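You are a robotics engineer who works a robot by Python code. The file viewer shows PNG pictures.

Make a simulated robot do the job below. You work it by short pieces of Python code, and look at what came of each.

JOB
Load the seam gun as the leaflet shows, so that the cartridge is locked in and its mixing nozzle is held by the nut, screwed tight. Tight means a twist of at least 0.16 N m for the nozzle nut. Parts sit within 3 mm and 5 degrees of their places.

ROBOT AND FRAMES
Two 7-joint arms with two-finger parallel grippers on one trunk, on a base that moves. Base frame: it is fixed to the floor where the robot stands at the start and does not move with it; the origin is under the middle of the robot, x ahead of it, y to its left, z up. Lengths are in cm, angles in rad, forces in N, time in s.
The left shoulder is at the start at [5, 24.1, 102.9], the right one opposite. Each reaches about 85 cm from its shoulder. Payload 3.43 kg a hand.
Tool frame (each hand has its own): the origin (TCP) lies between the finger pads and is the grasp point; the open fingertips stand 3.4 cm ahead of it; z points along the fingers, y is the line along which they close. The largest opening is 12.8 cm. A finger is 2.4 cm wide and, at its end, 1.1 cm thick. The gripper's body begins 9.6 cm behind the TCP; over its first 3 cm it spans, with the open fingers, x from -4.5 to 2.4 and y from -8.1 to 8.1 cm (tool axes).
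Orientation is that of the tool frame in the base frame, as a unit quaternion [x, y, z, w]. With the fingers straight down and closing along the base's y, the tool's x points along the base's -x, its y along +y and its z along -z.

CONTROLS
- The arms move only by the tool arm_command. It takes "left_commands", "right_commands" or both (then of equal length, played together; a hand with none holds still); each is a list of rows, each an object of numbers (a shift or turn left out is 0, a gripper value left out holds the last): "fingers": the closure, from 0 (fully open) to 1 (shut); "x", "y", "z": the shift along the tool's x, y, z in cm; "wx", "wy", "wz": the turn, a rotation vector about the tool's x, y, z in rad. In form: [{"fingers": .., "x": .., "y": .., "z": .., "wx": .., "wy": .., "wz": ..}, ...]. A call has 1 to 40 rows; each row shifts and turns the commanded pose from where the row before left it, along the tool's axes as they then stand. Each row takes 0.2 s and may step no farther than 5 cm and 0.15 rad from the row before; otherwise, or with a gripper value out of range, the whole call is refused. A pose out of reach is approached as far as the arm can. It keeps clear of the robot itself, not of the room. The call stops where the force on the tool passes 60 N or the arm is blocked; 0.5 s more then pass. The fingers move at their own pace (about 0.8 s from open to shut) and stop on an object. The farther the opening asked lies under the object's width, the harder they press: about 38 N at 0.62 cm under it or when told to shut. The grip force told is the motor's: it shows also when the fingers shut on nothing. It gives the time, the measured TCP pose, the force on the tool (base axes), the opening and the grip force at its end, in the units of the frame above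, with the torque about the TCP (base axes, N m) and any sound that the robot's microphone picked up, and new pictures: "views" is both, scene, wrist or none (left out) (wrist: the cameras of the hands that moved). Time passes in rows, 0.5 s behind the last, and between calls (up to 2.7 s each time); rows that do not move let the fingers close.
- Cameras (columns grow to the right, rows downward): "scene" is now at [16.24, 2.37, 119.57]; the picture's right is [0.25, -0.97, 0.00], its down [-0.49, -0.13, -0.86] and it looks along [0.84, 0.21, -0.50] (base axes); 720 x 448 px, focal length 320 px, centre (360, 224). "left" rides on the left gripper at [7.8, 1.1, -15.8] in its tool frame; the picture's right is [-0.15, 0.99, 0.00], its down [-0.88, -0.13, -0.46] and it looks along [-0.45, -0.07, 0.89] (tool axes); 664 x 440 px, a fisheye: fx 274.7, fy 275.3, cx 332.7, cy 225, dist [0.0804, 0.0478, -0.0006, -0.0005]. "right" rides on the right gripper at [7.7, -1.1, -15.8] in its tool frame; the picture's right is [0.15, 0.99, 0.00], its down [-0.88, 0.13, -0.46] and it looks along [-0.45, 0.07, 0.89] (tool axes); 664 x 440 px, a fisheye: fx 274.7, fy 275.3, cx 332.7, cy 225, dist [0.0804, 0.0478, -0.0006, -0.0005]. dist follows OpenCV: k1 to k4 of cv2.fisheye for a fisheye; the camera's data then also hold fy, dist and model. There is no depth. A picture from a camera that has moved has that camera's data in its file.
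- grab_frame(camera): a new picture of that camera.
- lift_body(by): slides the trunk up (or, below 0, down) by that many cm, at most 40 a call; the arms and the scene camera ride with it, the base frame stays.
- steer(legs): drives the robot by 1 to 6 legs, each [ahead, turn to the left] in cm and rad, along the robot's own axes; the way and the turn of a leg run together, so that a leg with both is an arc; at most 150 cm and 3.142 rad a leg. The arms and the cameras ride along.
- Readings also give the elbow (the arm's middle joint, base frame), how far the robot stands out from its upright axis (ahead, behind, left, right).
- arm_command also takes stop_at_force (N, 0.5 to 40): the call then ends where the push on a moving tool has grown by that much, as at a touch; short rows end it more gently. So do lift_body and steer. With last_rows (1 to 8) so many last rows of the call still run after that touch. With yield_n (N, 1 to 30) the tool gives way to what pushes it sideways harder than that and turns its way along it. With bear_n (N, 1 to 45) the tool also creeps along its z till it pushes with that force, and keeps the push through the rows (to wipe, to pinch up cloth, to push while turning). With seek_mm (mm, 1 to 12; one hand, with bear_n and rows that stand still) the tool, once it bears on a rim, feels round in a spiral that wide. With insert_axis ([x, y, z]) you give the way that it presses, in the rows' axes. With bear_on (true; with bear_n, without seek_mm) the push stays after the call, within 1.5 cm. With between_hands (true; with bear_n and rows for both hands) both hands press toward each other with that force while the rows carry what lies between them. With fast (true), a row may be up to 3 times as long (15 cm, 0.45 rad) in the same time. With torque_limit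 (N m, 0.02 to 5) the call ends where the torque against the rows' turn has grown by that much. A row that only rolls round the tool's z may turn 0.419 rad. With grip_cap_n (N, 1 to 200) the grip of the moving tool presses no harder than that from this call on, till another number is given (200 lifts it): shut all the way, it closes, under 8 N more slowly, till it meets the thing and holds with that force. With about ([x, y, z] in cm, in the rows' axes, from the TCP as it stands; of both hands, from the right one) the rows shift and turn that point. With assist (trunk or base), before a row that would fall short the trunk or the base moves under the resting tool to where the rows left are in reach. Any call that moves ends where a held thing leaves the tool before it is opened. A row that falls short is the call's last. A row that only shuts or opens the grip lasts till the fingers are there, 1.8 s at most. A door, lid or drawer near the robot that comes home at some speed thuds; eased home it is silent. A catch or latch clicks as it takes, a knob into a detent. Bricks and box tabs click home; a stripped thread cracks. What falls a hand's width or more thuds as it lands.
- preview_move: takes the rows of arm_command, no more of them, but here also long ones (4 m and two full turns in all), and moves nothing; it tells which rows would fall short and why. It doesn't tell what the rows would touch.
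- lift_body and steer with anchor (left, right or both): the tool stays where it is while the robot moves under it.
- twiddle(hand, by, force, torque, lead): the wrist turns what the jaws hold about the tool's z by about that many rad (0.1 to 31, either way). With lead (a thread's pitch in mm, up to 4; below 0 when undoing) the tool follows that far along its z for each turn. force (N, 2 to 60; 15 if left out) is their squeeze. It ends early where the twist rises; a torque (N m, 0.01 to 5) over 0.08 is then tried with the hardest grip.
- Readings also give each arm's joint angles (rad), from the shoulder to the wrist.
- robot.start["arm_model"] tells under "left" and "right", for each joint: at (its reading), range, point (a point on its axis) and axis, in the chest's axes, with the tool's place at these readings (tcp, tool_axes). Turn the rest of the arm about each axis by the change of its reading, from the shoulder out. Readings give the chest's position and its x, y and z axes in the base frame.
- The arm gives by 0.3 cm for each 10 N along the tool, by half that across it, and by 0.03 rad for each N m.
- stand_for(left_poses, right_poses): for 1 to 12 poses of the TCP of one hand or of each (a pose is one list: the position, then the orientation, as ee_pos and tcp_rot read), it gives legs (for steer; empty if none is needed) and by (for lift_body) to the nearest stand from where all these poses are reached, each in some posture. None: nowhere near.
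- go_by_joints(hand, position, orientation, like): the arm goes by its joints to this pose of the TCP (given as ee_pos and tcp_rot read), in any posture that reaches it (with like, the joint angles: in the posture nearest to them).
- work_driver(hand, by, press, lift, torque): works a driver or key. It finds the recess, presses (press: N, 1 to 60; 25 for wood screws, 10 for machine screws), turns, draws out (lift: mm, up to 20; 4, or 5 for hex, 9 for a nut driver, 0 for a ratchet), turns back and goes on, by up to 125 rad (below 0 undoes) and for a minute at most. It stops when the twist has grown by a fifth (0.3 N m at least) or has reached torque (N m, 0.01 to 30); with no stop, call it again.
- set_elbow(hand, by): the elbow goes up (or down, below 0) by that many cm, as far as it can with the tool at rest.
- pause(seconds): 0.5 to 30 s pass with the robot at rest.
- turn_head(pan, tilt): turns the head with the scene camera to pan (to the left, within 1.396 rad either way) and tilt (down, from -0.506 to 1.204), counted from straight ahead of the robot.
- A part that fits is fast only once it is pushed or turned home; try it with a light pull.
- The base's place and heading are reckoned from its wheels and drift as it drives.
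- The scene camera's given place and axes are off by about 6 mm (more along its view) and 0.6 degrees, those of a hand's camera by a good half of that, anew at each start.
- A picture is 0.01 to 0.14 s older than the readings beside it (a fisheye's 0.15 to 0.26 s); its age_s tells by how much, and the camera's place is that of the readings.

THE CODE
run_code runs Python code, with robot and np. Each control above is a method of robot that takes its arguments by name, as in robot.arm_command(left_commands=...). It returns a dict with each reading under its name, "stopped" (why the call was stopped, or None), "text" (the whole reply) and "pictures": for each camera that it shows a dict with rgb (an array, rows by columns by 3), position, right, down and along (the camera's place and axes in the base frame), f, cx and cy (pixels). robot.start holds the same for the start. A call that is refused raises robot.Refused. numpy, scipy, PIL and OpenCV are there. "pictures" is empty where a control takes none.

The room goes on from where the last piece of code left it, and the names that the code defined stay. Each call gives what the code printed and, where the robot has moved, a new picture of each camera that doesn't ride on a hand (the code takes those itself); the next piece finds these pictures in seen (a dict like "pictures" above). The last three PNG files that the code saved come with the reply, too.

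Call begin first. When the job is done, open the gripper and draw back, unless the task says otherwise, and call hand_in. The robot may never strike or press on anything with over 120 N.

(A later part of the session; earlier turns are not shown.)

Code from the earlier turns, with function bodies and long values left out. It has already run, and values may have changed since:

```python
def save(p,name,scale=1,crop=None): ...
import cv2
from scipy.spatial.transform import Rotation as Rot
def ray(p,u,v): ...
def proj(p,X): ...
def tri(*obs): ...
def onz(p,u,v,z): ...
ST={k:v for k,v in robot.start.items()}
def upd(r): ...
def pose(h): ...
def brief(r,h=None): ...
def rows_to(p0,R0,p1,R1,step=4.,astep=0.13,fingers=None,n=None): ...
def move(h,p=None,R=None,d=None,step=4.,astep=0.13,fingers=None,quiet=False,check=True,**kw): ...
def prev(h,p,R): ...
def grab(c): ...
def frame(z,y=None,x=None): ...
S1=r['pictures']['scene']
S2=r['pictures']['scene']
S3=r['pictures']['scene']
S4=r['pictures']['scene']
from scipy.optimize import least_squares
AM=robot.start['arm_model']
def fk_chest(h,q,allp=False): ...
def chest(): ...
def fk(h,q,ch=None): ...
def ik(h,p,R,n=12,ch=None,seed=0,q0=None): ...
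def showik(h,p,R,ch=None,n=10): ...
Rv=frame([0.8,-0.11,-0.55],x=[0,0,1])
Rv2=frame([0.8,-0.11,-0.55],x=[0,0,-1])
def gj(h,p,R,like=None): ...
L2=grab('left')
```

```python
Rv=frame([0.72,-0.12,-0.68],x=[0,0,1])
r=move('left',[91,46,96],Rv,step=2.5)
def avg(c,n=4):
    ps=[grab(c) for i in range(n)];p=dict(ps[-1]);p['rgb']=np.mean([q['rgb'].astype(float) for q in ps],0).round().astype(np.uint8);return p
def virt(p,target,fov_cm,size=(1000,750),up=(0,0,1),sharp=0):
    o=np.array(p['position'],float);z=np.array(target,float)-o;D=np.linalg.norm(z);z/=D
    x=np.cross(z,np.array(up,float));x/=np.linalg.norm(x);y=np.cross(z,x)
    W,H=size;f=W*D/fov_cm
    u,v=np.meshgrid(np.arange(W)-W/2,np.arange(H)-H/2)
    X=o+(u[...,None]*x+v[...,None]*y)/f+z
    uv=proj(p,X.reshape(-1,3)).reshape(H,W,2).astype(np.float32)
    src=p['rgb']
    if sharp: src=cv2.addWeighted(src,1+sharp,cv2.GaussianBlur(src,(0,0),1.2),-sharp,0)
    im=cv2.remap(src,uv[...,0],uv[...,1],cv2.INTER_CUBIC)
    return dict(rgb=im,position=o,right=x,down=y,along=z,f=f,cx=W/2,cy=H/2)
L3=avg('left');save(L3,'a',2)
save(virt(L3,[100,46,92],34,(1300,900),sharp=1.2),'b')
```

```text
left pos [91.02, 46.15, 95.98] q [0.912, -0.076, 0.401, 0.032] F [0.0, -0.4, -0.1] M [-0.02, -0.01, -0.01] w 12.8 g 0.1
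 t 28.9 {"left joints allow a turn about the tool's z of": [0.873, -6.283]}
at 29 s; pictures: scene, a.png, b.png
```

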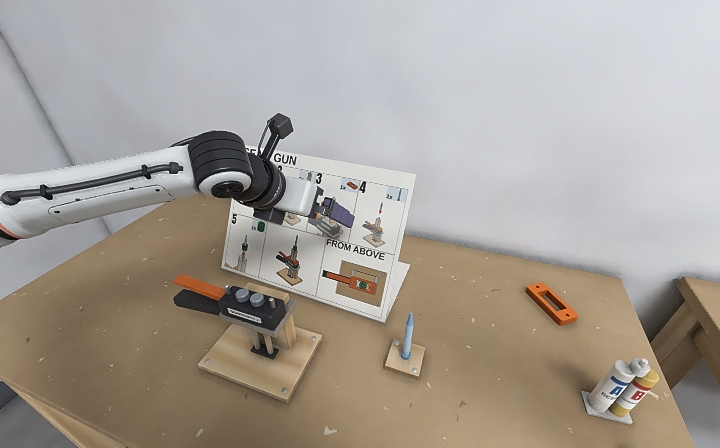

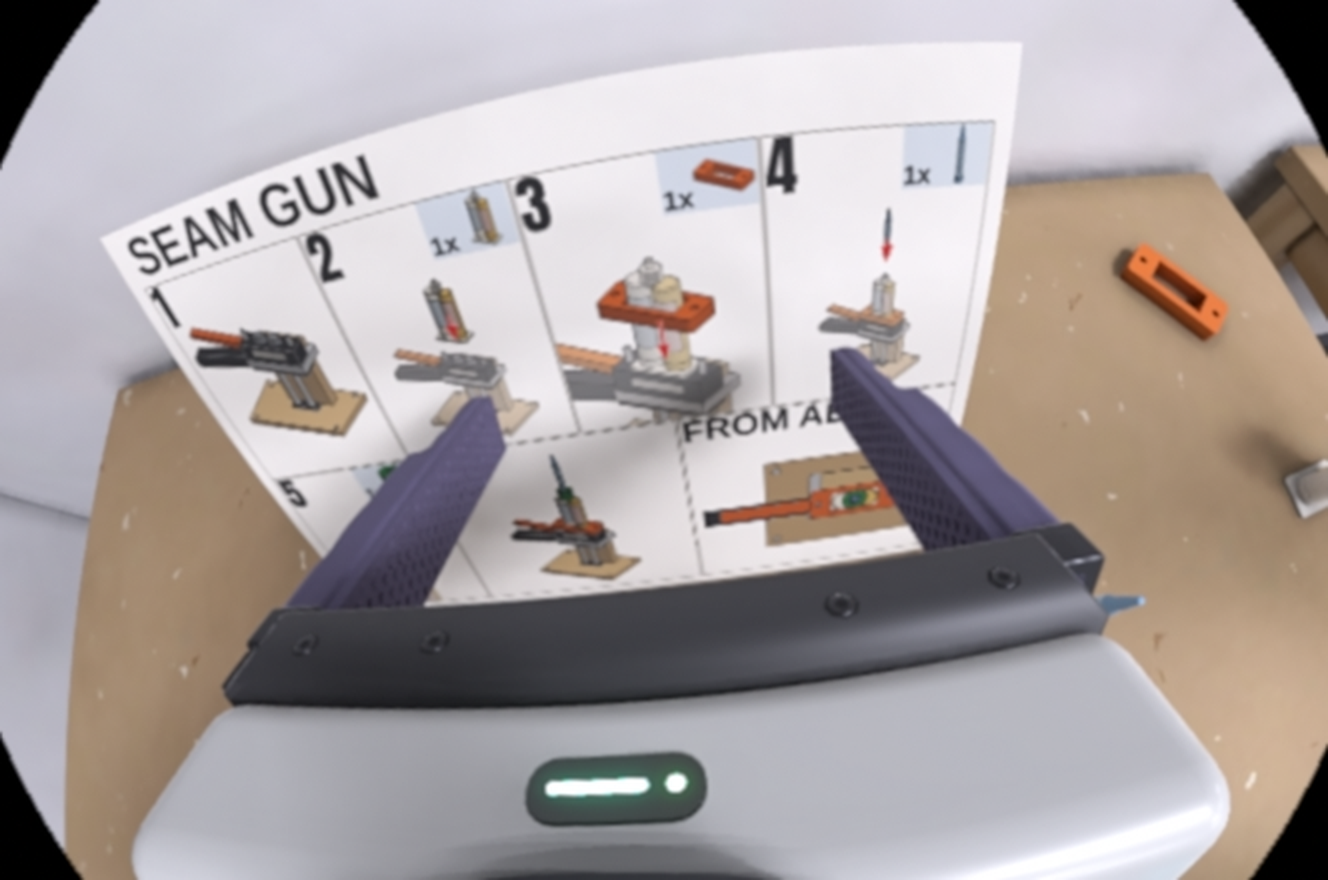

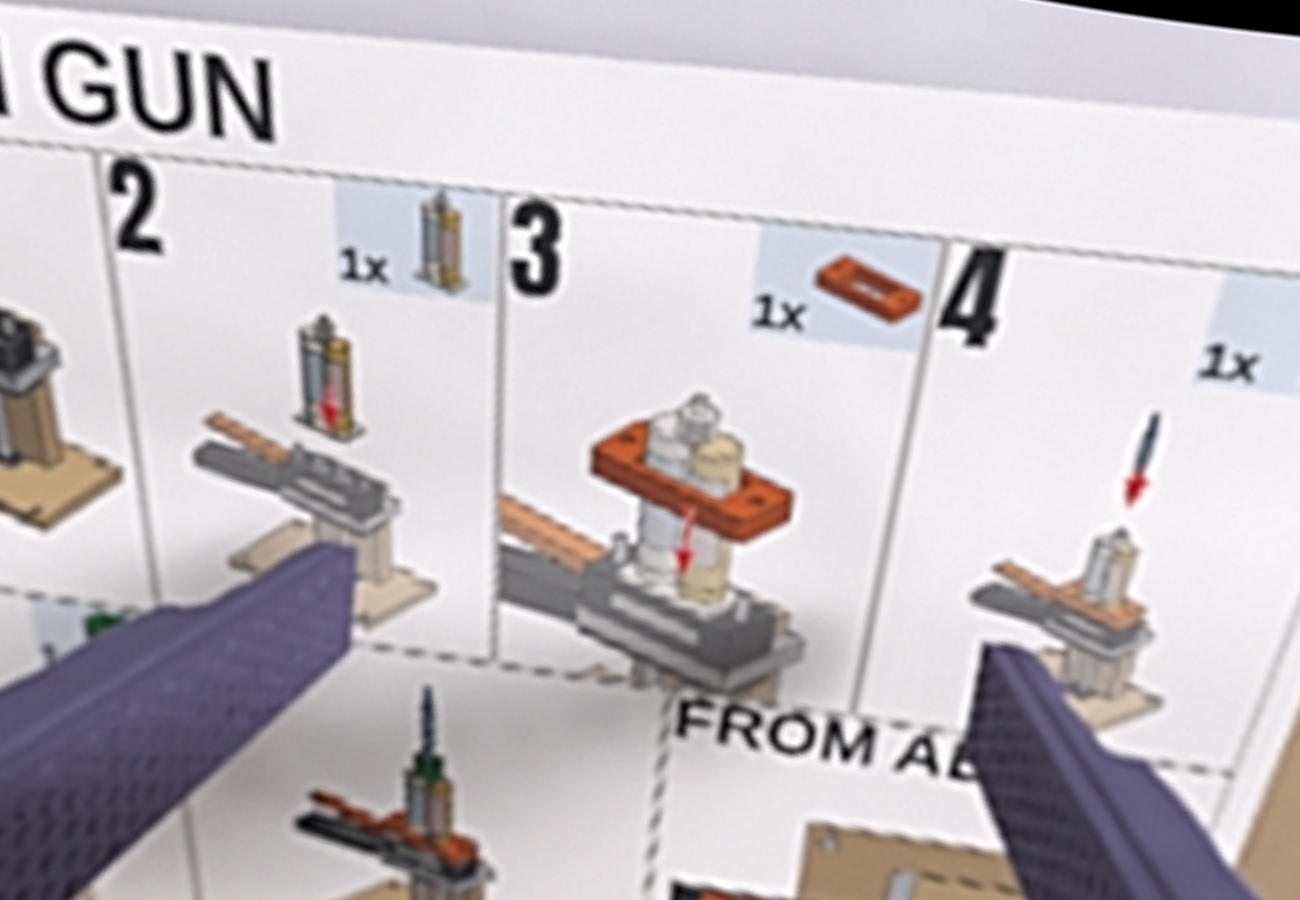

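```python
r=move('left',[84,48,101],Rv,step=3)
Rg=frame([0.35,-0.05,-0.93],x=[1,-0.1,0])
prev('left',[78,50,97],Rg)
r=move('left',[78,50,97],Rg,step=3)
L4=avg('left');save(L4,'a',2)
save(virt(L4,[74.4,50.3,89],16,(1200,800),up=(1,0,0),sharp=1.0),'b')
```

```text
left pos [84.12, 48.05, 101.11] q [0.913, -0.075, 0.399, 0.033] F [0.0, 0.2, -0.4] M [-0.02, 0.02, 0.01] w 12.8 g 0.0
 t 30.0 {"left joints allow a turn about the tool's z of": [0.698, -5.236]}
every row is in reach
left pos [77.81, 49.83, 97.1] q [0.983, -0.05, 0.177, 0.016] F [-0.1, 0.2, 0.8] M [0.0, 0.02, 0.03] w 12.8 g 0.1
 t 31.3 {"left joints allow a turn about the tool's z of": [0.698, -5.236]}
at 31 s; pictures: scene, a.png, b.png
```

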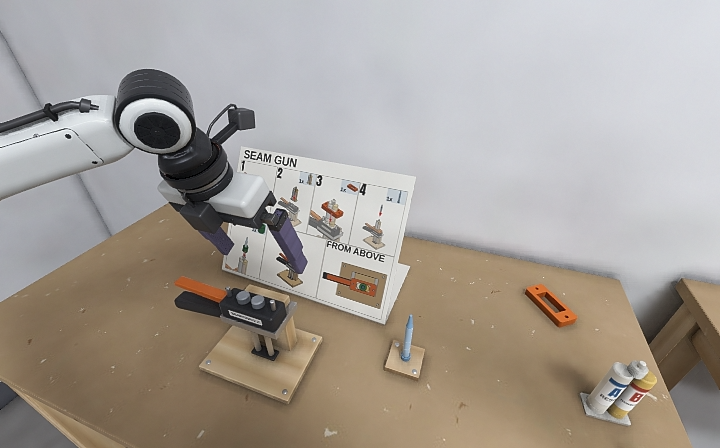

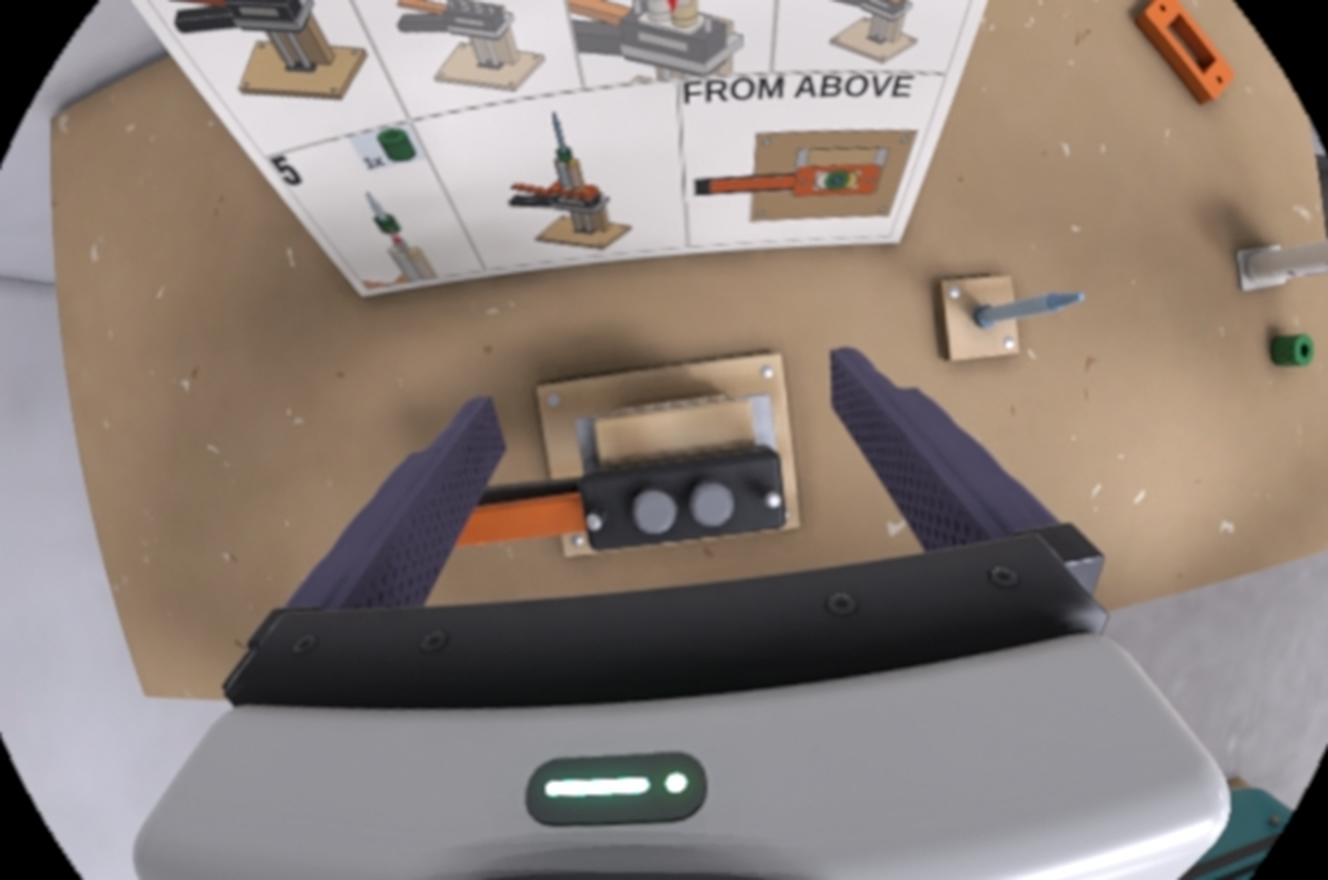

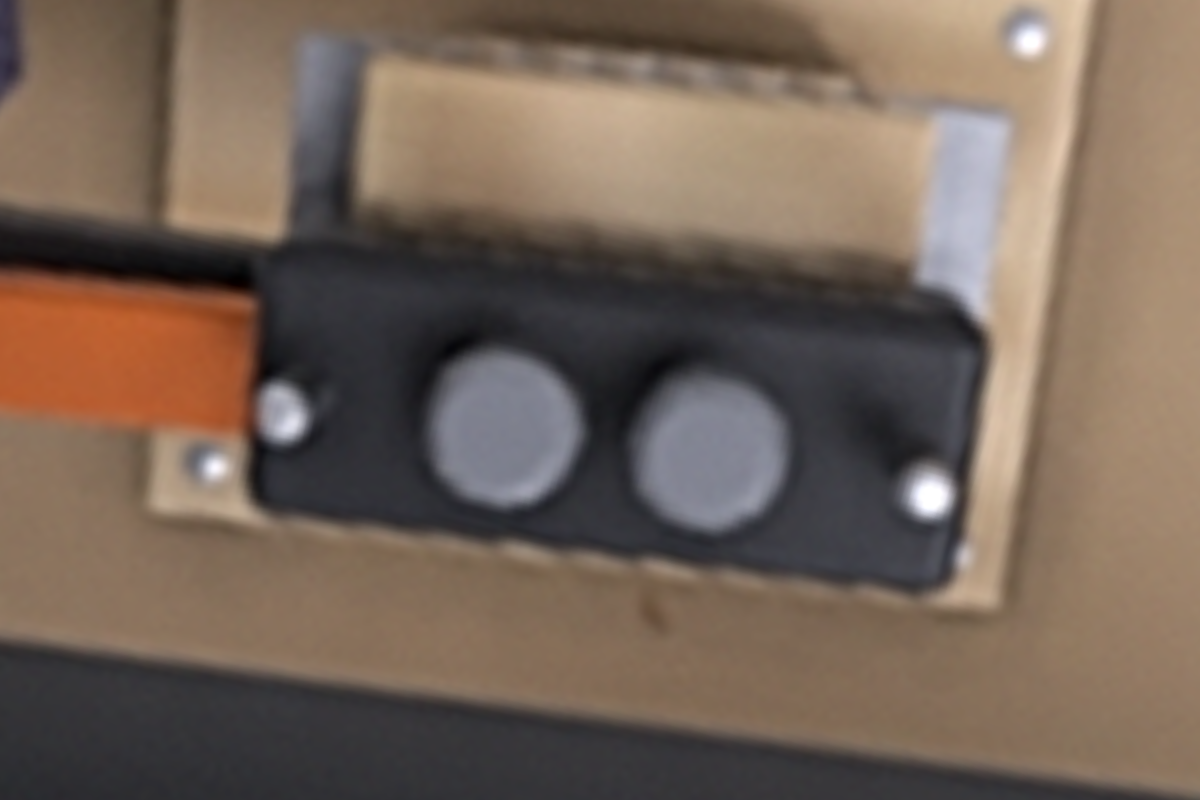

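```python
r=move('left',[70,62,106],Rg,step=3)
Rb=frame([-0.25,0.25,-0.93],y=[0.1,1,0])
prev('right',[52,-14,100],Rb)
r=move('right',[52,-14,100],Rb)
R2=grab('right');save(R2,'a',2)
```

```text
left pos [70.05, 62.17, 105.82] q [0.983, -0.046, 0.179, 0.018] F [-0.2, 0.3, -1.0] M [0.01, 0.0, -0.01] w 12.8 g 0.0
 t 32.9 {"left joints allow a turn about the tool's z of": [0.349, -5.585]}
every row is in reach
right pos [51.75, -14.04, 100.09] q [0.067, 0.981, 0.119, -0.137] F [-0.3, -0.5, 0.6] M [0.0, 0.02, -0.01] w 12.81 g 0.1
 t 34.0 {"right joints allow a turn about the tool's z of": [5.411, -0.524]}
at 34 s; pictures: scene, a.png
```

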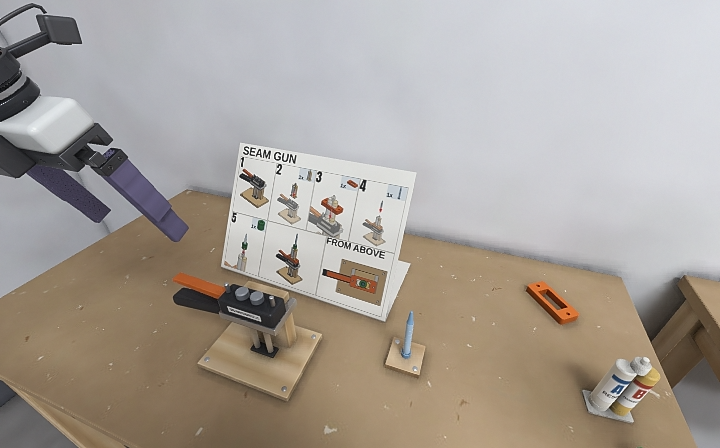

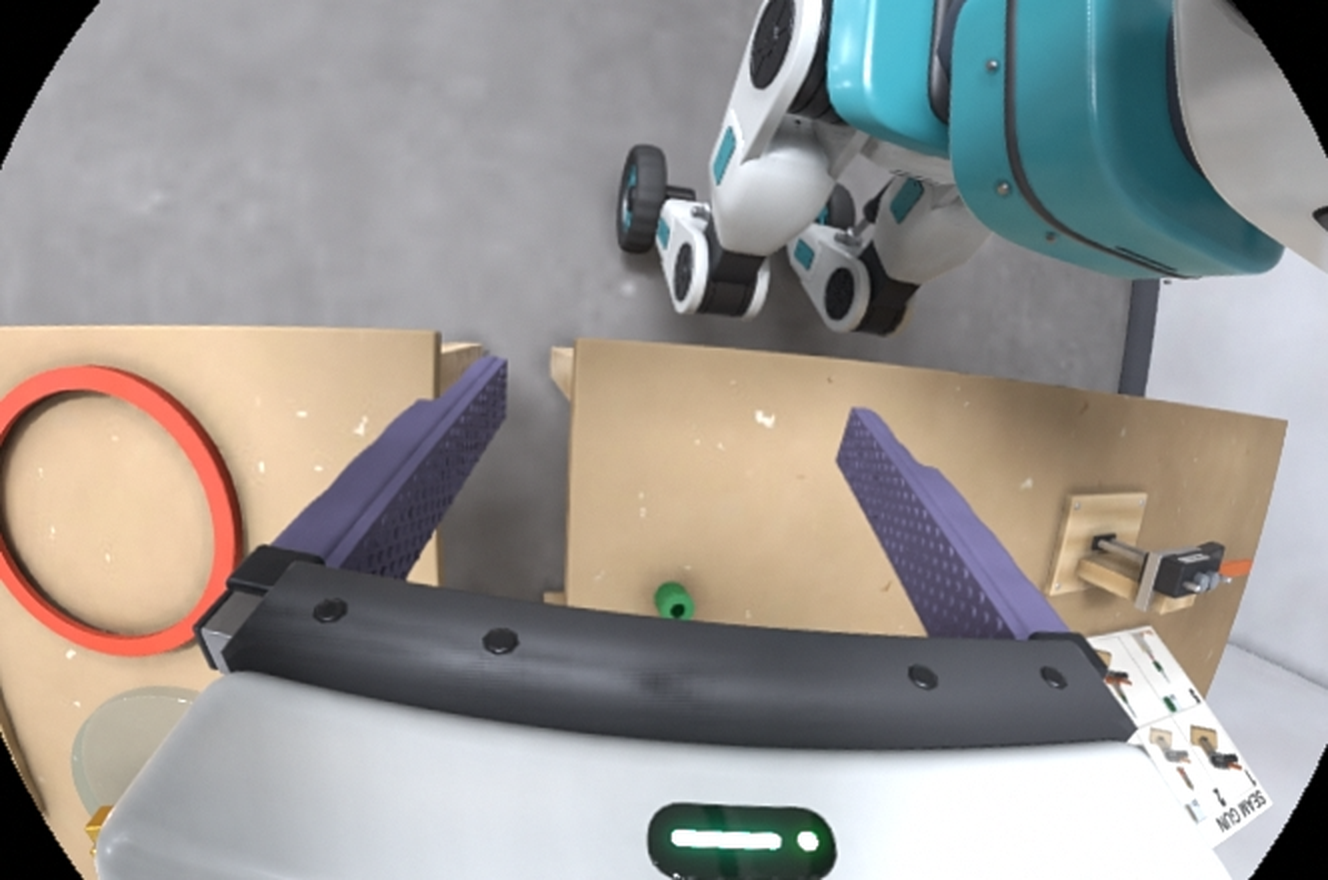

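```python
def mkch(x,y,th,z): return np.array([x,y,z]),Rot.from_euler('z',th).as_matrix()
def downR(ang):  # fingers down, camera (tool x) towards world angle ang
    return frame([0,0,-1],x=[np.cos(ang),np.sin(ang),0])
print('plate ends',onz(S4,533,289,76.4),onz(S4,566,314,76.4),'nut',onz(S3,410+540/5,190+725/5,77.8))
print('cart flange',onz(S3,410+333/5,190+614/5,75.3),onz(S3,410+486/5,190+600/5,75.3),onz(S3,410+300/5,190+541/5,75.3))
for z in(108,118):
    ch=mkch(30.4,37.1,0.45,z)
    for nm,p,a in [('cart',[79.6,-6.6,82],-np.pi/2-.1),('cart',[79.6,-6.6,82],np.pi/2-.1),('gun',[74.4,50.3,98],-np.pi/2-.1),('gun',[74.4,50.3,98],np.pi/2-.1),('gunhi',[74.4,50.3,113],-np.pi/2-.1),('plate',[99,-3,79],-2.4),('nut',[70,-8,79],-1.6)]:
        o=ik('right',p,downR(a),n=6,ch=ch); print(z,nm,round(a,2),[(round(m,2),q.round(1)) for m,q in o[:2]])
```

```text
plate ends [101.577   0.994  76.4  ] [95.849 -4.088 76.4  ] nut [70.525 -6.971 77.8  ]
cart flange [76.995 -2.995 75.3  ] [76.997 -8.927 75.3  ] [80.317 -2.979 75.3  ]
108 cart -1.67 [(0.65, array([1.9, 0.3, 1.8, 1.8, 1.3, 1.2, 0.2])), (0.59, array([ 0.8,  2. , -1.2,  1.8,  1.8, -1.2, -1.2]))]
108 cart 1.47 [(0.58, array([ 0.8,  2. , -1.2,  1.8,  1.8, -1.2,  1.9])), (0.55, array([ 0.6,  2. , -1.1,  1.8, -1.2,  1.1, -1.2]))]
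108 gun -1.67 [(0.41, array([ 2. ,  0.4, -1.7,  1.6,  2. , -1.6,  0.1])), (0.03, array([ 1.9,  0.4, -1.6,  1.6, -1.2,  1.7, -3. ]))]
108 gun 1.47 [(0.47, array([ 2.1,  0.4, -1.8,  1.6, -1.1,  1.5,  0.1]))]
108 gunhi -1.67 []
108 plate -2.4 [(0.59, array([1.5, 0.4, 1.8, 0.8, 1.5, 1.4, 1.6])), (0.55, array([ 1.4,  1.2, -1.5,  0.8, -1.5,  1.5,  2.4]))]
108 nut -1.6 [(0.5, array([ 1.9,  0.3,  1.9,  2. ,  1.5,  1.1, -0.2])), (0.35, array([ 0.9,  2.2, -1.5,  2. ,  1.7, -1. , -1.3]))]
118 cart -1.67 [(0.73, array([ 0.6,  1.8, -1.3,  1.7,  1.8, -0.9, -1.2])), (0.66, array([ 0.1,  1.9, -0.9,  1.7, -1.2,  0.8,  1.9]))]
118 cart 1.47 [(0.72, array([ 0.5,  1.8, -1.2,  1.7,  1.8, -0.9,  1.9])), (0.69, array([ 0.3,  1.9, -1. ,  1.7, -1.3,  0.8, -1.2]))]
118 gun -1.67 [(0.52, array([ 1.8,  0.4, -1.7,  1.7,  1.8, -1.5,  0.2])), (0.08, array([ 1.8,  0.4, -1.7,  1.7, -1.4,  1.5, -2.9]))]
118 gun 1.47 [(0.57, array([ 1.8,  0.4, -1.8,  1.7, -1.3,  1.4,  0.2]))]
118 gunhi -1.67 [(0.0, array([ 2. ,  0.4, -1.6,  1.5, -1.2,  1.8, -3. ]))]
118 plate -2.4 [(0.57, array([ 1. ,  1.1, -1.1,  0.6,  1.4, -1.3, -0.8])), (0.57, array([1.3, 0.5, 1.7, 0.6, 1.7, 1.3, 1.7]))]
118 nut -1.6 [(0.57, array([ 0.5,  2. , -1.5,  1.9,  1.7, -0.6, -1.3])), (0.53, array([-0. ,  2. , -1.2,  1.9, -1.1,  0.4,  1.7]))]
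at 34 s; pictures: none, as the robot has not moved
```

```python
r=move('right',[53,-10,104],downR(np.pi-0.1))
r=upd(robot.lift_body(by=4)); 
r=upd(robot.steer(legs=[[-8,0],[0,1.0],[15.5,0],[0,-0.45]])); brief(r); print(r['robot x, y, heading'],r['stands out'],r['chest position'])
r=upd(robot.turn_head(pan=-0.65,tilt=0.85)); S5=r['pictures']['scene']
```

```text
right pos [53.27, -9.85, 103.99] q [0.049, 0.999, 0.002, 0.005] F [-0.1, -0.3, 0.3] M [-0.01, -0.02, 0.02] w 12.81 g 0.1
 t 35.2 {"right joints allow a turn about the tool's z of": [5.236, -0.873]}
left pos [46.38, 90.9, 109.87] q [0.959, 0.219, 0.176, -0.032] F [0.3, 0.0, -0.4] M [0.01, 0.0, 0.05] w 12.8 g 0.1
right pos [68.97, 20.45, 107.91] q [-0.221, 0.975, 0.002, 0.002] F [-0.1, 0.2, 0.2] M [0.0, 0.01, 0.04] w 12.81 g 0.1
 t 42.4 {}
[30.72, 36.59, 0.435] [40.4, 28.0, 61.1, 60.3] [30.59, 36.71, 114.81]
at 44 s; pictures: scene
```

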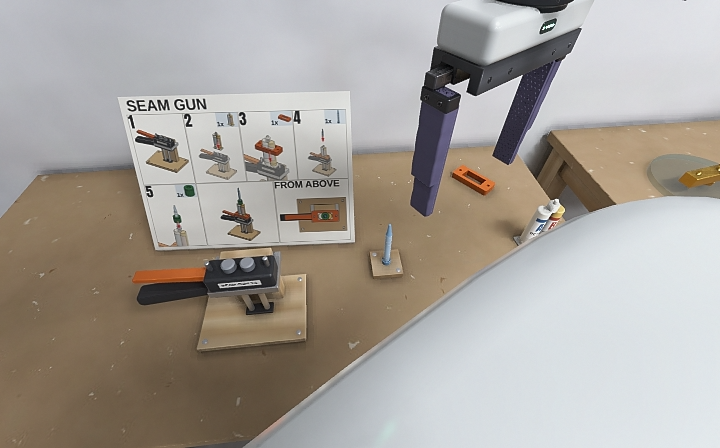

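```python
A0=-np.pi/2-0.06
o=showik('right',[72,35,106],downR(A0))
print(ST['right_joint angles'])
like=[q for m,q in o if q[5]<0 and q[2]<0][0]
r=gj('right',[72,35,106],downR(A0),like)
VR=[]
def shot(h='right',store=None,n=3):
    r=upd(robot.pause(seconds=0.5)); p=avg(h,n); p['tcp']=np.array(r[h+'_ee_pos']);p['q']=np.array(r[h+'_tcp_rot']);p['w']=r[h+'_width']
    if store is not None: store.append(p)
    return p
p=shot('right',VR);save(p,'a',2)
```

```text
right margin 0.35 [ 2.12  0.84 -1.71  2.04  2.02 -1.66  0.11] elbow [ 72.   5. 126.]
   right margin 0.18 [-0.68  2.38  1.03  2.04  2.17 -1.44 -0.02] elbow [ 68.   5. 133.]
   right margin 0.01 [ 2.    0.85 -1.57  2.04 -1.16  1.73 -3.  ] elbow [ 73.   5. 124.]
   right margin 0.00 [-0.49  2.5   0.78  2.04 -0.83  1.29  3.  ] elbow [ 65.   7. 137.]
[2.416, 1.347, -1.805, 2.285, -1.033, 1.883, -2.147]
right pos [71.95, 34.95, 106.05] q [-0.685, 0.728, -0.001, -0.001] F [0.2, -0.4, 0.2] M [-0.02, 0.0, 0.0] w 12.81 g 0.0
 t 49.5 {}
[2.082, 0.848, -1.658, 2.037, 2.007, -1.686, 0.126] [72.14, 5.4, 125.34]
at 50 s; pictures: scene, a.png
```

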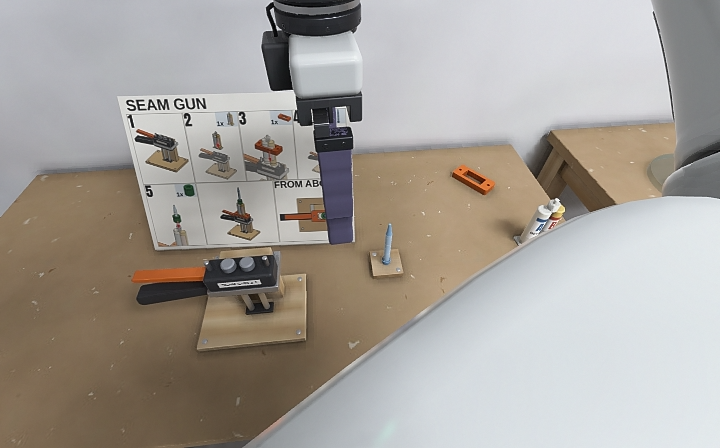

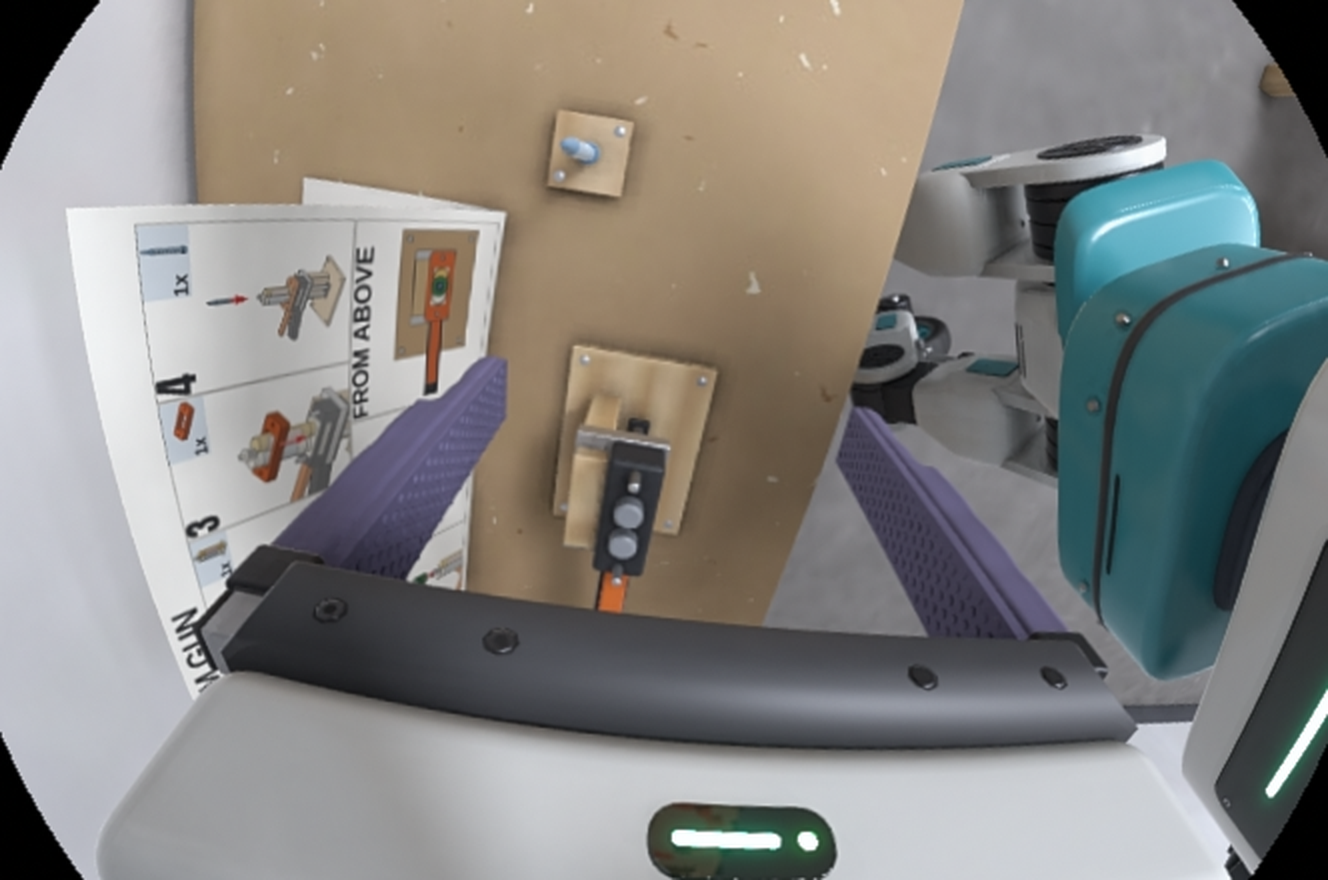

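```python
poses=[([74.4,46,97],downR(A0)),([73,50,97],downR(A0-1.3)),([73,51,98],downR(A0-2.3)),([73,50,99],downR(A0-0.9)),([75,48,98],downR(A0+0.7)),([76,50,97],downR(A0+1.5)),([74.4,45,96],frame([0,0.5,-0.87],x=[0,-1,0])),([70,42,99],frame([0.35,0.3,-0.87],x=[-0.6,-1,0]))]
for P,R in poses:
    r=move('right',P,R,quiet=True)
    print(r['stopped'],r['right_ee_pos'],r['right_joint angles'])
    shot('right',VR)
im=np.vstack([np.hstack([VR[i]['rgb'],VR[i+1]['rgb']]) for i in (1,3,5,7)]);save(im,'a')
```

```text
None [74.21, 45.99, 96.77] [1.852, 0.508, -1.74, 1.773, 1.808, -1.499, 0.162]
None [73.12, 50.27, 97.12] [1.925, 0.365, -1.829, 1.679, 1.892, -1.415, 1.468]
None [73.09, 50.71, 98.0] [2.019, 0.321, -1.92, 1.655, 1.986, -1.358, 2.445]
None [72.92, 50.05, 98.98] [1.915, 0.382, -1.756, 1.681, 1.885, -1.482, 1.08]
None [75.03, 48.12, 97.95] [1.806, 0.463, -1.658, 1.693, 1.784, -1.559, -0.559]
None [75.91, 49.79, 96.96] [1.745, 0.403, -1.623, 1.614, 1.723, -1.583, -1.375]
None [74.51, 44.99, 96.14] [1.66, 0.955, -1.614, 2.112, 1.618, -1.047, 0.026]
None [70.04, 42.14, 98.86] [1.831, 0.791, -1.616, 2.445, 1.307, -1.438, 1.061]
at 71 s; pictures: scene, a.png
```

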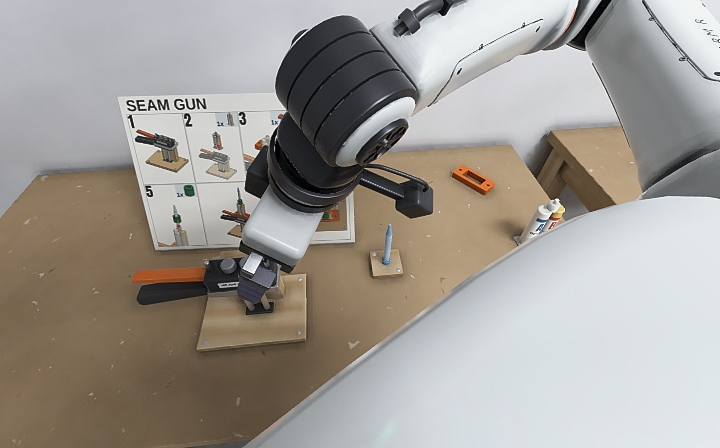

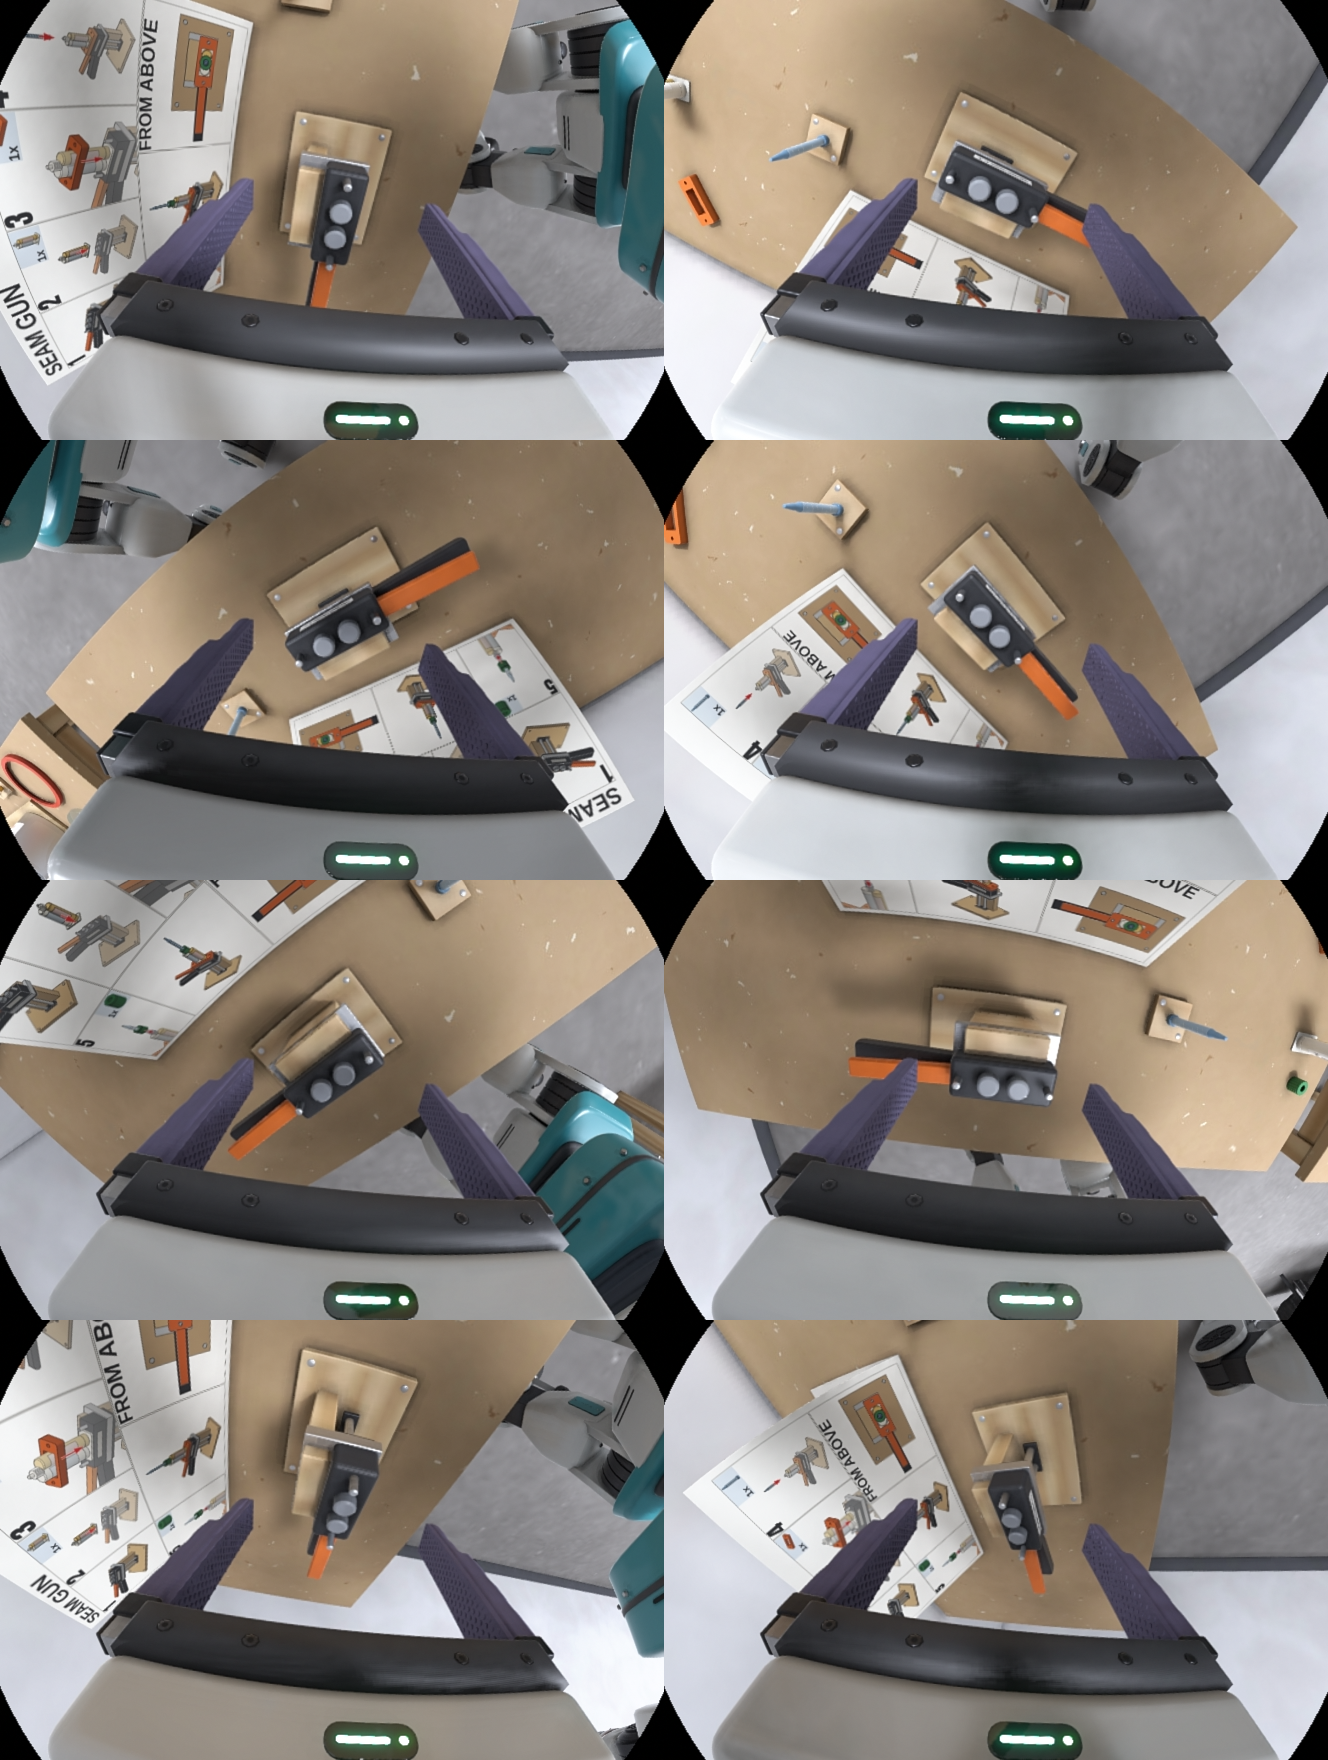

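```python
from PIL import ImageDraw
def ortho(p,c,size,res,z=None,ex=(0,-1,0),ey=(-1,0,0)):
    # image right = ex, image down = ey ; res px per cm
    W,H=int(size[0]*res),int(size[1]*res);c=np.array(c,float)
    u,v=np.meshgrid((np.arange(W)-W/2)/res,(np.arange(H)-H/2)/res)
    X=c+u[...,None]*np.array(ex)+v[...,None]*np.array(ey)
    uv=proj(p,X.reshape(-1,3)).reshape(H,W,2).astype(np.float32)
    im=cv2.remap(p['rgb'],uv[...,0],uv[...,1],cv2.INTER_CUBIC)
    return dict(rgb=im,X=X,uv=uv,res=res,c=c,ex=np.array(ex,float),ey=np.array(ey,float),W=W,H=H)
def oX(o,u,v): return o['c']+(u-o['W']/2)/o['res']*o['ex']+(v-o['H']/2)/o['res']*o['ey']
def tile(ims,cols):
    ims=[i['rgb'] if isinstance(i,dict) else i for i in ims]
    while len(ims)%cols: ims.append(np.zeros_like(ims[0]))
    return np.vstack([np.hstack(ims[i:i+cols]) for i in range(0,len(ims),cols)])
OS=[ortho(p,[74.5,50.3,89.6],(12,7),40) for p in VR]
save(tile(OS,3),'a')
```

```text
at 71 s; pictures: a.png
```

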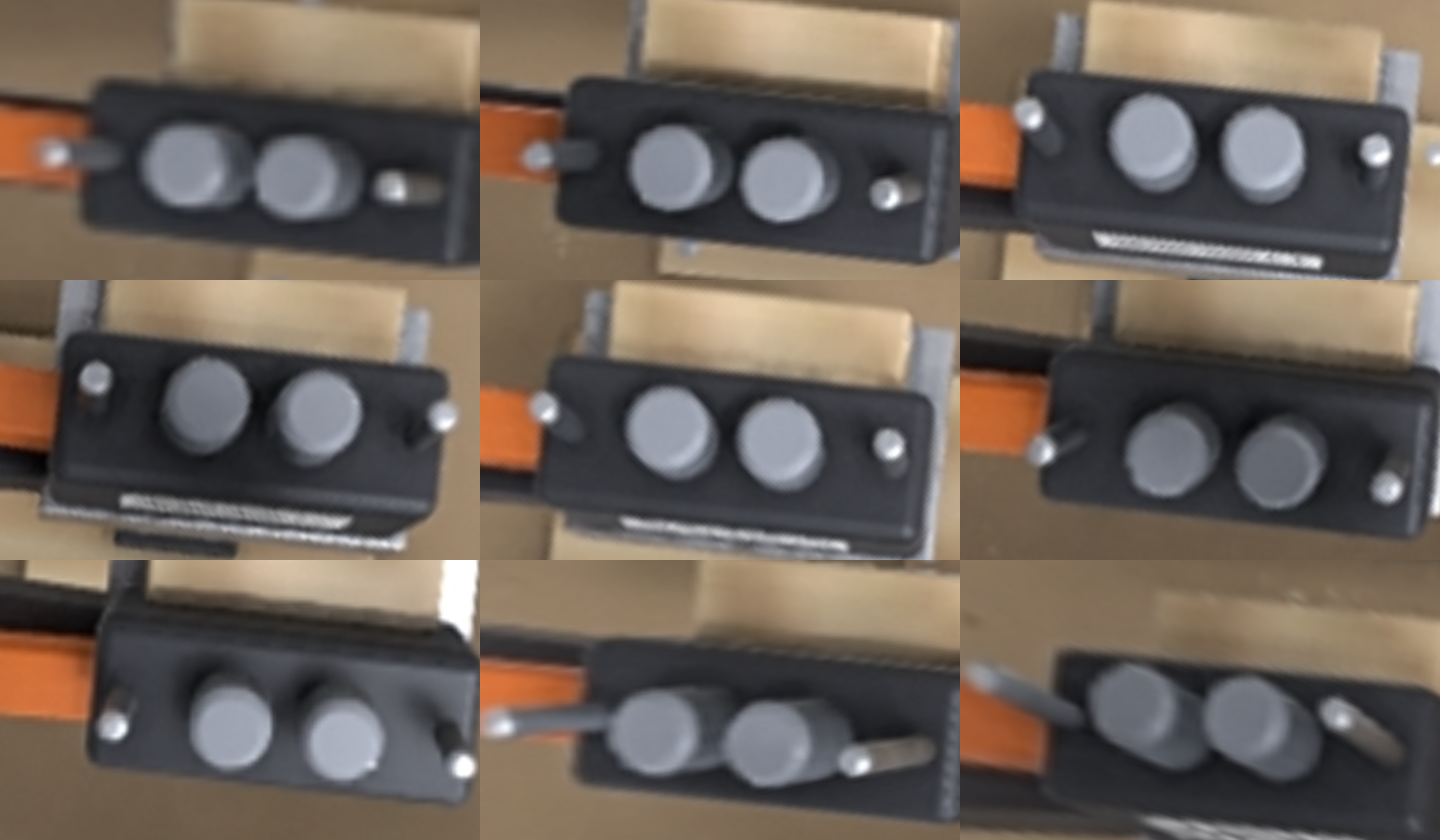

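```python
clk=[[(54,154),(185,166),(297,177),(392,186)],[(538,156),(671,167),(782,179),(885,193)],[(1028,112),(1151,136),(1263,149),(1376,150)],
[(95,378),(209,399),(320,412),(442,415)],[(544,407),(667,428),(779,440),(888,444)],[(1042,451),(1167,453),(1278,466),(1387,487)],
[(113,724),(231,728),(343,740),(461,764)],[(498,722),(654,733),(767,744),(856,762)],[(982,678),(1133,704),(1246,717),(1336,714)]]
tracks=[{} for k in range(4)]
for i,c in enumerate(clk):
    for k,(u,v) in enumerate(c): tracks[k][i]=proj(VR[i],oX(OS[i],u%480,v%280))
def handmask(h):
    m=np.zeros((440,664),np.uint8);cv2.circle(m,(332,222),335,255,-1);m[:4]=0;m[:,:4]=0;m[:,-4:]=0
    if h=='right': polys=[[(260,172),(260,215),(210,285),(450,312),(412,235),(420,195),(480,228),(560,315),(664,440),(0,440),(100,280),(195,195)]]
    else: polys=[[(252,190),(260,225),(222,296),(450,265),(408,200),(410,168),(470,185),(560,265),(664,440),(0,440),(110,300),(190,220)]]
    cv2.fillPoly(m,[np.array(q,np.int32) for q in polys],0);return m
def plane_tracks(V,h,c,size,ex,ey,res=10,half=12,srch=9,thr=0.8,maxc=60,ql=0.03,ok=None):
    O=[ortho(p,c,size,res,ex=ex,ey=ey) for p in V];hm=handmask(h)
    G=[cv2.cvtColor(o['rgb'],cv2.COLOR_RGB2GRAY).astype(np.float32) for o in O]
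    G=[cv2.GaussianBlur(g,(0,0),1.0)-cv2.GaussianBlur(g,(0,0),6) for g in G]
    M=[cv2.remap(hm,o['uv'][...,0],o['uv'][...,1],cv2.INTER_NEAREST) for o in O]
    if ok: M=[m*ok(o) for m,o in zip(M,O)]
    M=[cv2.erode(m.astype(np.uint8),np.ones((2*half+1,2*half+1),np.uint8),borderValue=0) for m in M]
    T=[];used=[]
    for i in range(len(V)):
        cs=cv2.goodFeaturesToTrack(G[i],maxc,ql,12,mask=M[i],blockSize=7)
        if cs is None: continue
        for u,v in cs[:,0].astype(int):
            b=half+srch
            if u<b or v<b or u>=O[i]['W']-b or v>=O[i]['H']-b: continue
            if any(abs(u-a)+abs(v-bb)<14 for a,bb in used): continue
            t=G[i][v-half:v+half+1,u-half:u+half+1]
            if t.std()<1.0: continue
            tr={i:proj(V[i],oX(O[i],u,v))}
            for j in range(len(V)):
                if j==i or not M[j][v,u]: continue
                s=cv2.matchTemplate(G[j][v-b:v+b+1,u-b:u+b+1],t,cv2.TM_CCOEFF_NORMED)
                y,x=np.unravel_index(s.argmax(),s.shape)
                if s[y,x]<thr or x in(0,2*srch) or y in(0,2*srch): continue
                dx=0.5*(s[y,x-1]-s[y,x+1])/(s[y,x-1]-2*s[y,x]+s[y,x+1]);dy=0.5*(s[y-1,x]-s[y+1,x])/(s[y-1,x]-2*s[y,x]+s[y+1,x])
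                tr[j]=proj(V[j],oX(O[j],u+x-srch+dx,v+y-srch+dy))
            if len(tr)>=3: T.append(tr);used.append((u,v))
    return T
def tableok(o):
    hsv=cv2.cvtColor(cv2.medianBlur(o['rgb'],21),cv2.COLOR_RGB2HSV)
    return ((hsv[...,0]>8)&(hsv[...,0]<24)&(hsv[...,1]>50)&(hsv[...,1]<140)).astype(np.uint8)
Tt=plane_tracks(VR,'right',[78,40,75],(100,60),(0,-1,0),(-1,0,0),ok=tableok)
lx=np.array([101.2,28.3,100.5])-np.array([108.5,70.1,100.5]);lx/=np.linalg.norm(lx)
ly=np.array([87.0,30.6,74.6])-np.array([101.2,28.3,100.5]);ly-=lx*(ly@lx);ly/=np.linalg.norm(ly)
Tl=plane_tracks(VR,'right',[97.6,50.3,87.5],(42,29),lx,ly,srch=12)
print(len(Tt),len(Tl))
def corr(p,x):
    C=np.stack([p['right'],p['down'],p['along']],1);U,_,Vt=np.linalg.svd(C);C=U@Vt
    C2=C@Rot.from_rotvec(x[3:6]).as_matrix();q=dict(p)
    q['position']=np.array(p['position'])+C@x[:3];q['right'],q['down'],q['along']=C2.T;return q
from scipy.sparse import lil_matrix
def BA(V,T,x0=np.zeros(6),sp=0.06,sr=0.0015,fixed=None,fixcam=False):
    X0=np.array([tri(*[(corr(V[i],x0),*uv) for i,uv in t.items()])[0] for t in T]);n=len(V)
    obs=[(np.array([k for k,t in enumerate(T) if i in t],int),np.array([t[i] for t in T if i in t])) for i in range(n)]
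    def f(z):
        x=z[:6];D=z[6:6+6*n].reshape(n,6);X=z[6+6*n:].reshape(-1,3);out=[]
        for i in range(n):
            q=corr(corr(V[i],x),D[i])
            if len(obs[i][0]): out.append(((np.atleast_2d(proj(q,X[obs[i][0]]))-obs[i][1])/0.35).ravel())
        out.append((D/np.array([sp]*3+[sr]*3)).ravel())
        out.append((x-x0)/1e-5 if fixcam else x/np.array([.3]*3+[.006]*3))
        if fixed:
            for k,P in fixed.items(): out.append((X[k]-P)/0.03)
        return np.concatenate(out)
    s=least_squares(f,np.r_[x0,np.zeros(6*n),X0.ravel()],loss='soft_l1',x_scale='jac',max_nfev=30)
    z=s.x;no=sum(2*len(o[0]) for o in obs)
    cov=np.linalg.pinv(s.jac.T@s.jac)
    print('median px',np.median(np.abs(s.fun[:no]))*.35,'x',z[:3],np.degrees(z[3:6]),'sd',np.sqrt(np.diag(cov))[:3],np.degrees(np.sqrt(np.diag(cov))[3:6]))
    return z[:6],z[6:6+6*n].reshape(n,6),z[6+6*n:].reshape(-1,3)
xR,DR,XR=BA(VR,tracks+Tt+Tl)
print(XR[:4]);print(DR[:,:3],np.degrees(DR[:,3:]));print('table z',np.sort(XR[4:4+len(Tt),2]))
```

```text
63 97
median px 0.04907124297305643 x [-0.36  -0.268  0.183] [ 0.004 -0.157 -0.016] sd [0.045 0.07  0.16 ] [0.051 0.084 0.136]
[[74.615 53.711 90.735]
 [74.312 50.949 90.137]
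 [74.016 48.258 90.126]
 [73.731 45.558 90.755]]
[[ 0.002  0.031 -0.042]
 [-0.006  0.017 -0.022]
 [ 0.017  0.018 -0.031]
 [-0.024 -0.009  0.025]
 [-0.044  0.001 -0.003]
 [ 0.053 -0.056 -0.029]
 [-0.02  -0.013  0.048]
 [-0.024  0.     0.083]
 [ 0.048 -0.008  0.008]] [[ 0.027  0.025  0.001]
 [ 0.028 -0.011 -0.012]
 [-0.003  0.01   0.029]
 [-0.004 -0.042  0.024]
 [-0.04   0.033 -0.039]
 [ 0.018 -0.024 -0.019]
 [-0.001  0.014 -0.024]
 [-0.008 -0.104  0.073]
 [-0.019  0.061 -0.019]]
table z [72.365 73.87  73.889 73.962 73.972 73.99  74.002 74.012 74.014 74.026
 74.029 74.03  74.031 74.036 74.042 74.045 74.046 74.052 74.069 74.069
 74.075 74.083 74.084 74.089 74.092 74.093 74.097 74.099 74.108 74.123
 74.126 74.126 74.129 74.136 74.15  74.182 74.366 74.498 74.572 74.73
 74.735 74.776 74.78  74.793 74.889 74.948 74.963 74.988 75.122 75.127
 75.133 75.138 75.192 75.2   75.203 75.247 75.392 75.417 75.458 75.562
 75.647 75.685 76.255]
at 71 s; pictures: none, as the robot has not moved
```

```python
GC=XR[:4,:2].mean(0);gu=XR[0,:2]-XR[3,:2];gu/=np.linalg.norm(gu);GA=np.arctan2(-gu[1],-gu[0]);print(GC,gu,GA)
VC=[]
r=move('right',[74,35,100],downR(A0),quiet=True)
poses=[([78,-6,94],downR(A0)),([77,-6,93],downR(A0-1.4)),([74,-6,90],frame([0.55,0,-0.83],x=[-1,0,0])),([79,-6,95],downR(A0)),([79,-5,93],downR(A0+1.3))]
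for P,R in poses:
    prev('right',P,R)
    r=move('right',P,R,quiet=True)
    print(r['stopped'],r['right_ee_pos'],r['right_joint angles'],r['right_elbow'])
    shot('right',VC)
save(tile(list(VC),2),'a')
```

```text
[74.169 49.619] [0.108 0.994] -1.678842004057692
every row is in reach
None [78.05, -6.04, 94.19] [1.791, 1.946, -1.607, 1.845, 1.534, -1.752, -1.182] [49.66, -13.84, 112.34]
every row is in reach
None [76.83, -6.02, 92.84] [1.817, 1.991, -1.656, 1.892, 1.518, -1.731, 0.23] [48.03, -13.79, 111.72]
every row is in reach
None [74.07, -6.0, 90.17] [1.78, 2.56, -1.813, 2.314, 1.223, -1.028, 0.244] [31.29, -10.02, 109.38]
every row is in reach
None [78.92, -5.84, 95.14] [1.515, 1.918, -1.408, 1.812, 1.616, -1.672, -1.176] [50.1, -13.85, 115.57]
every row is in reach
None [79.04, -5.05, 92.98] [1.478, 1.916, -1.447, 1.838, 1.607, -1.597, -2.456] [50.1, -13.72, 115.63]
at 88 s; pictures: scene, a.png
```

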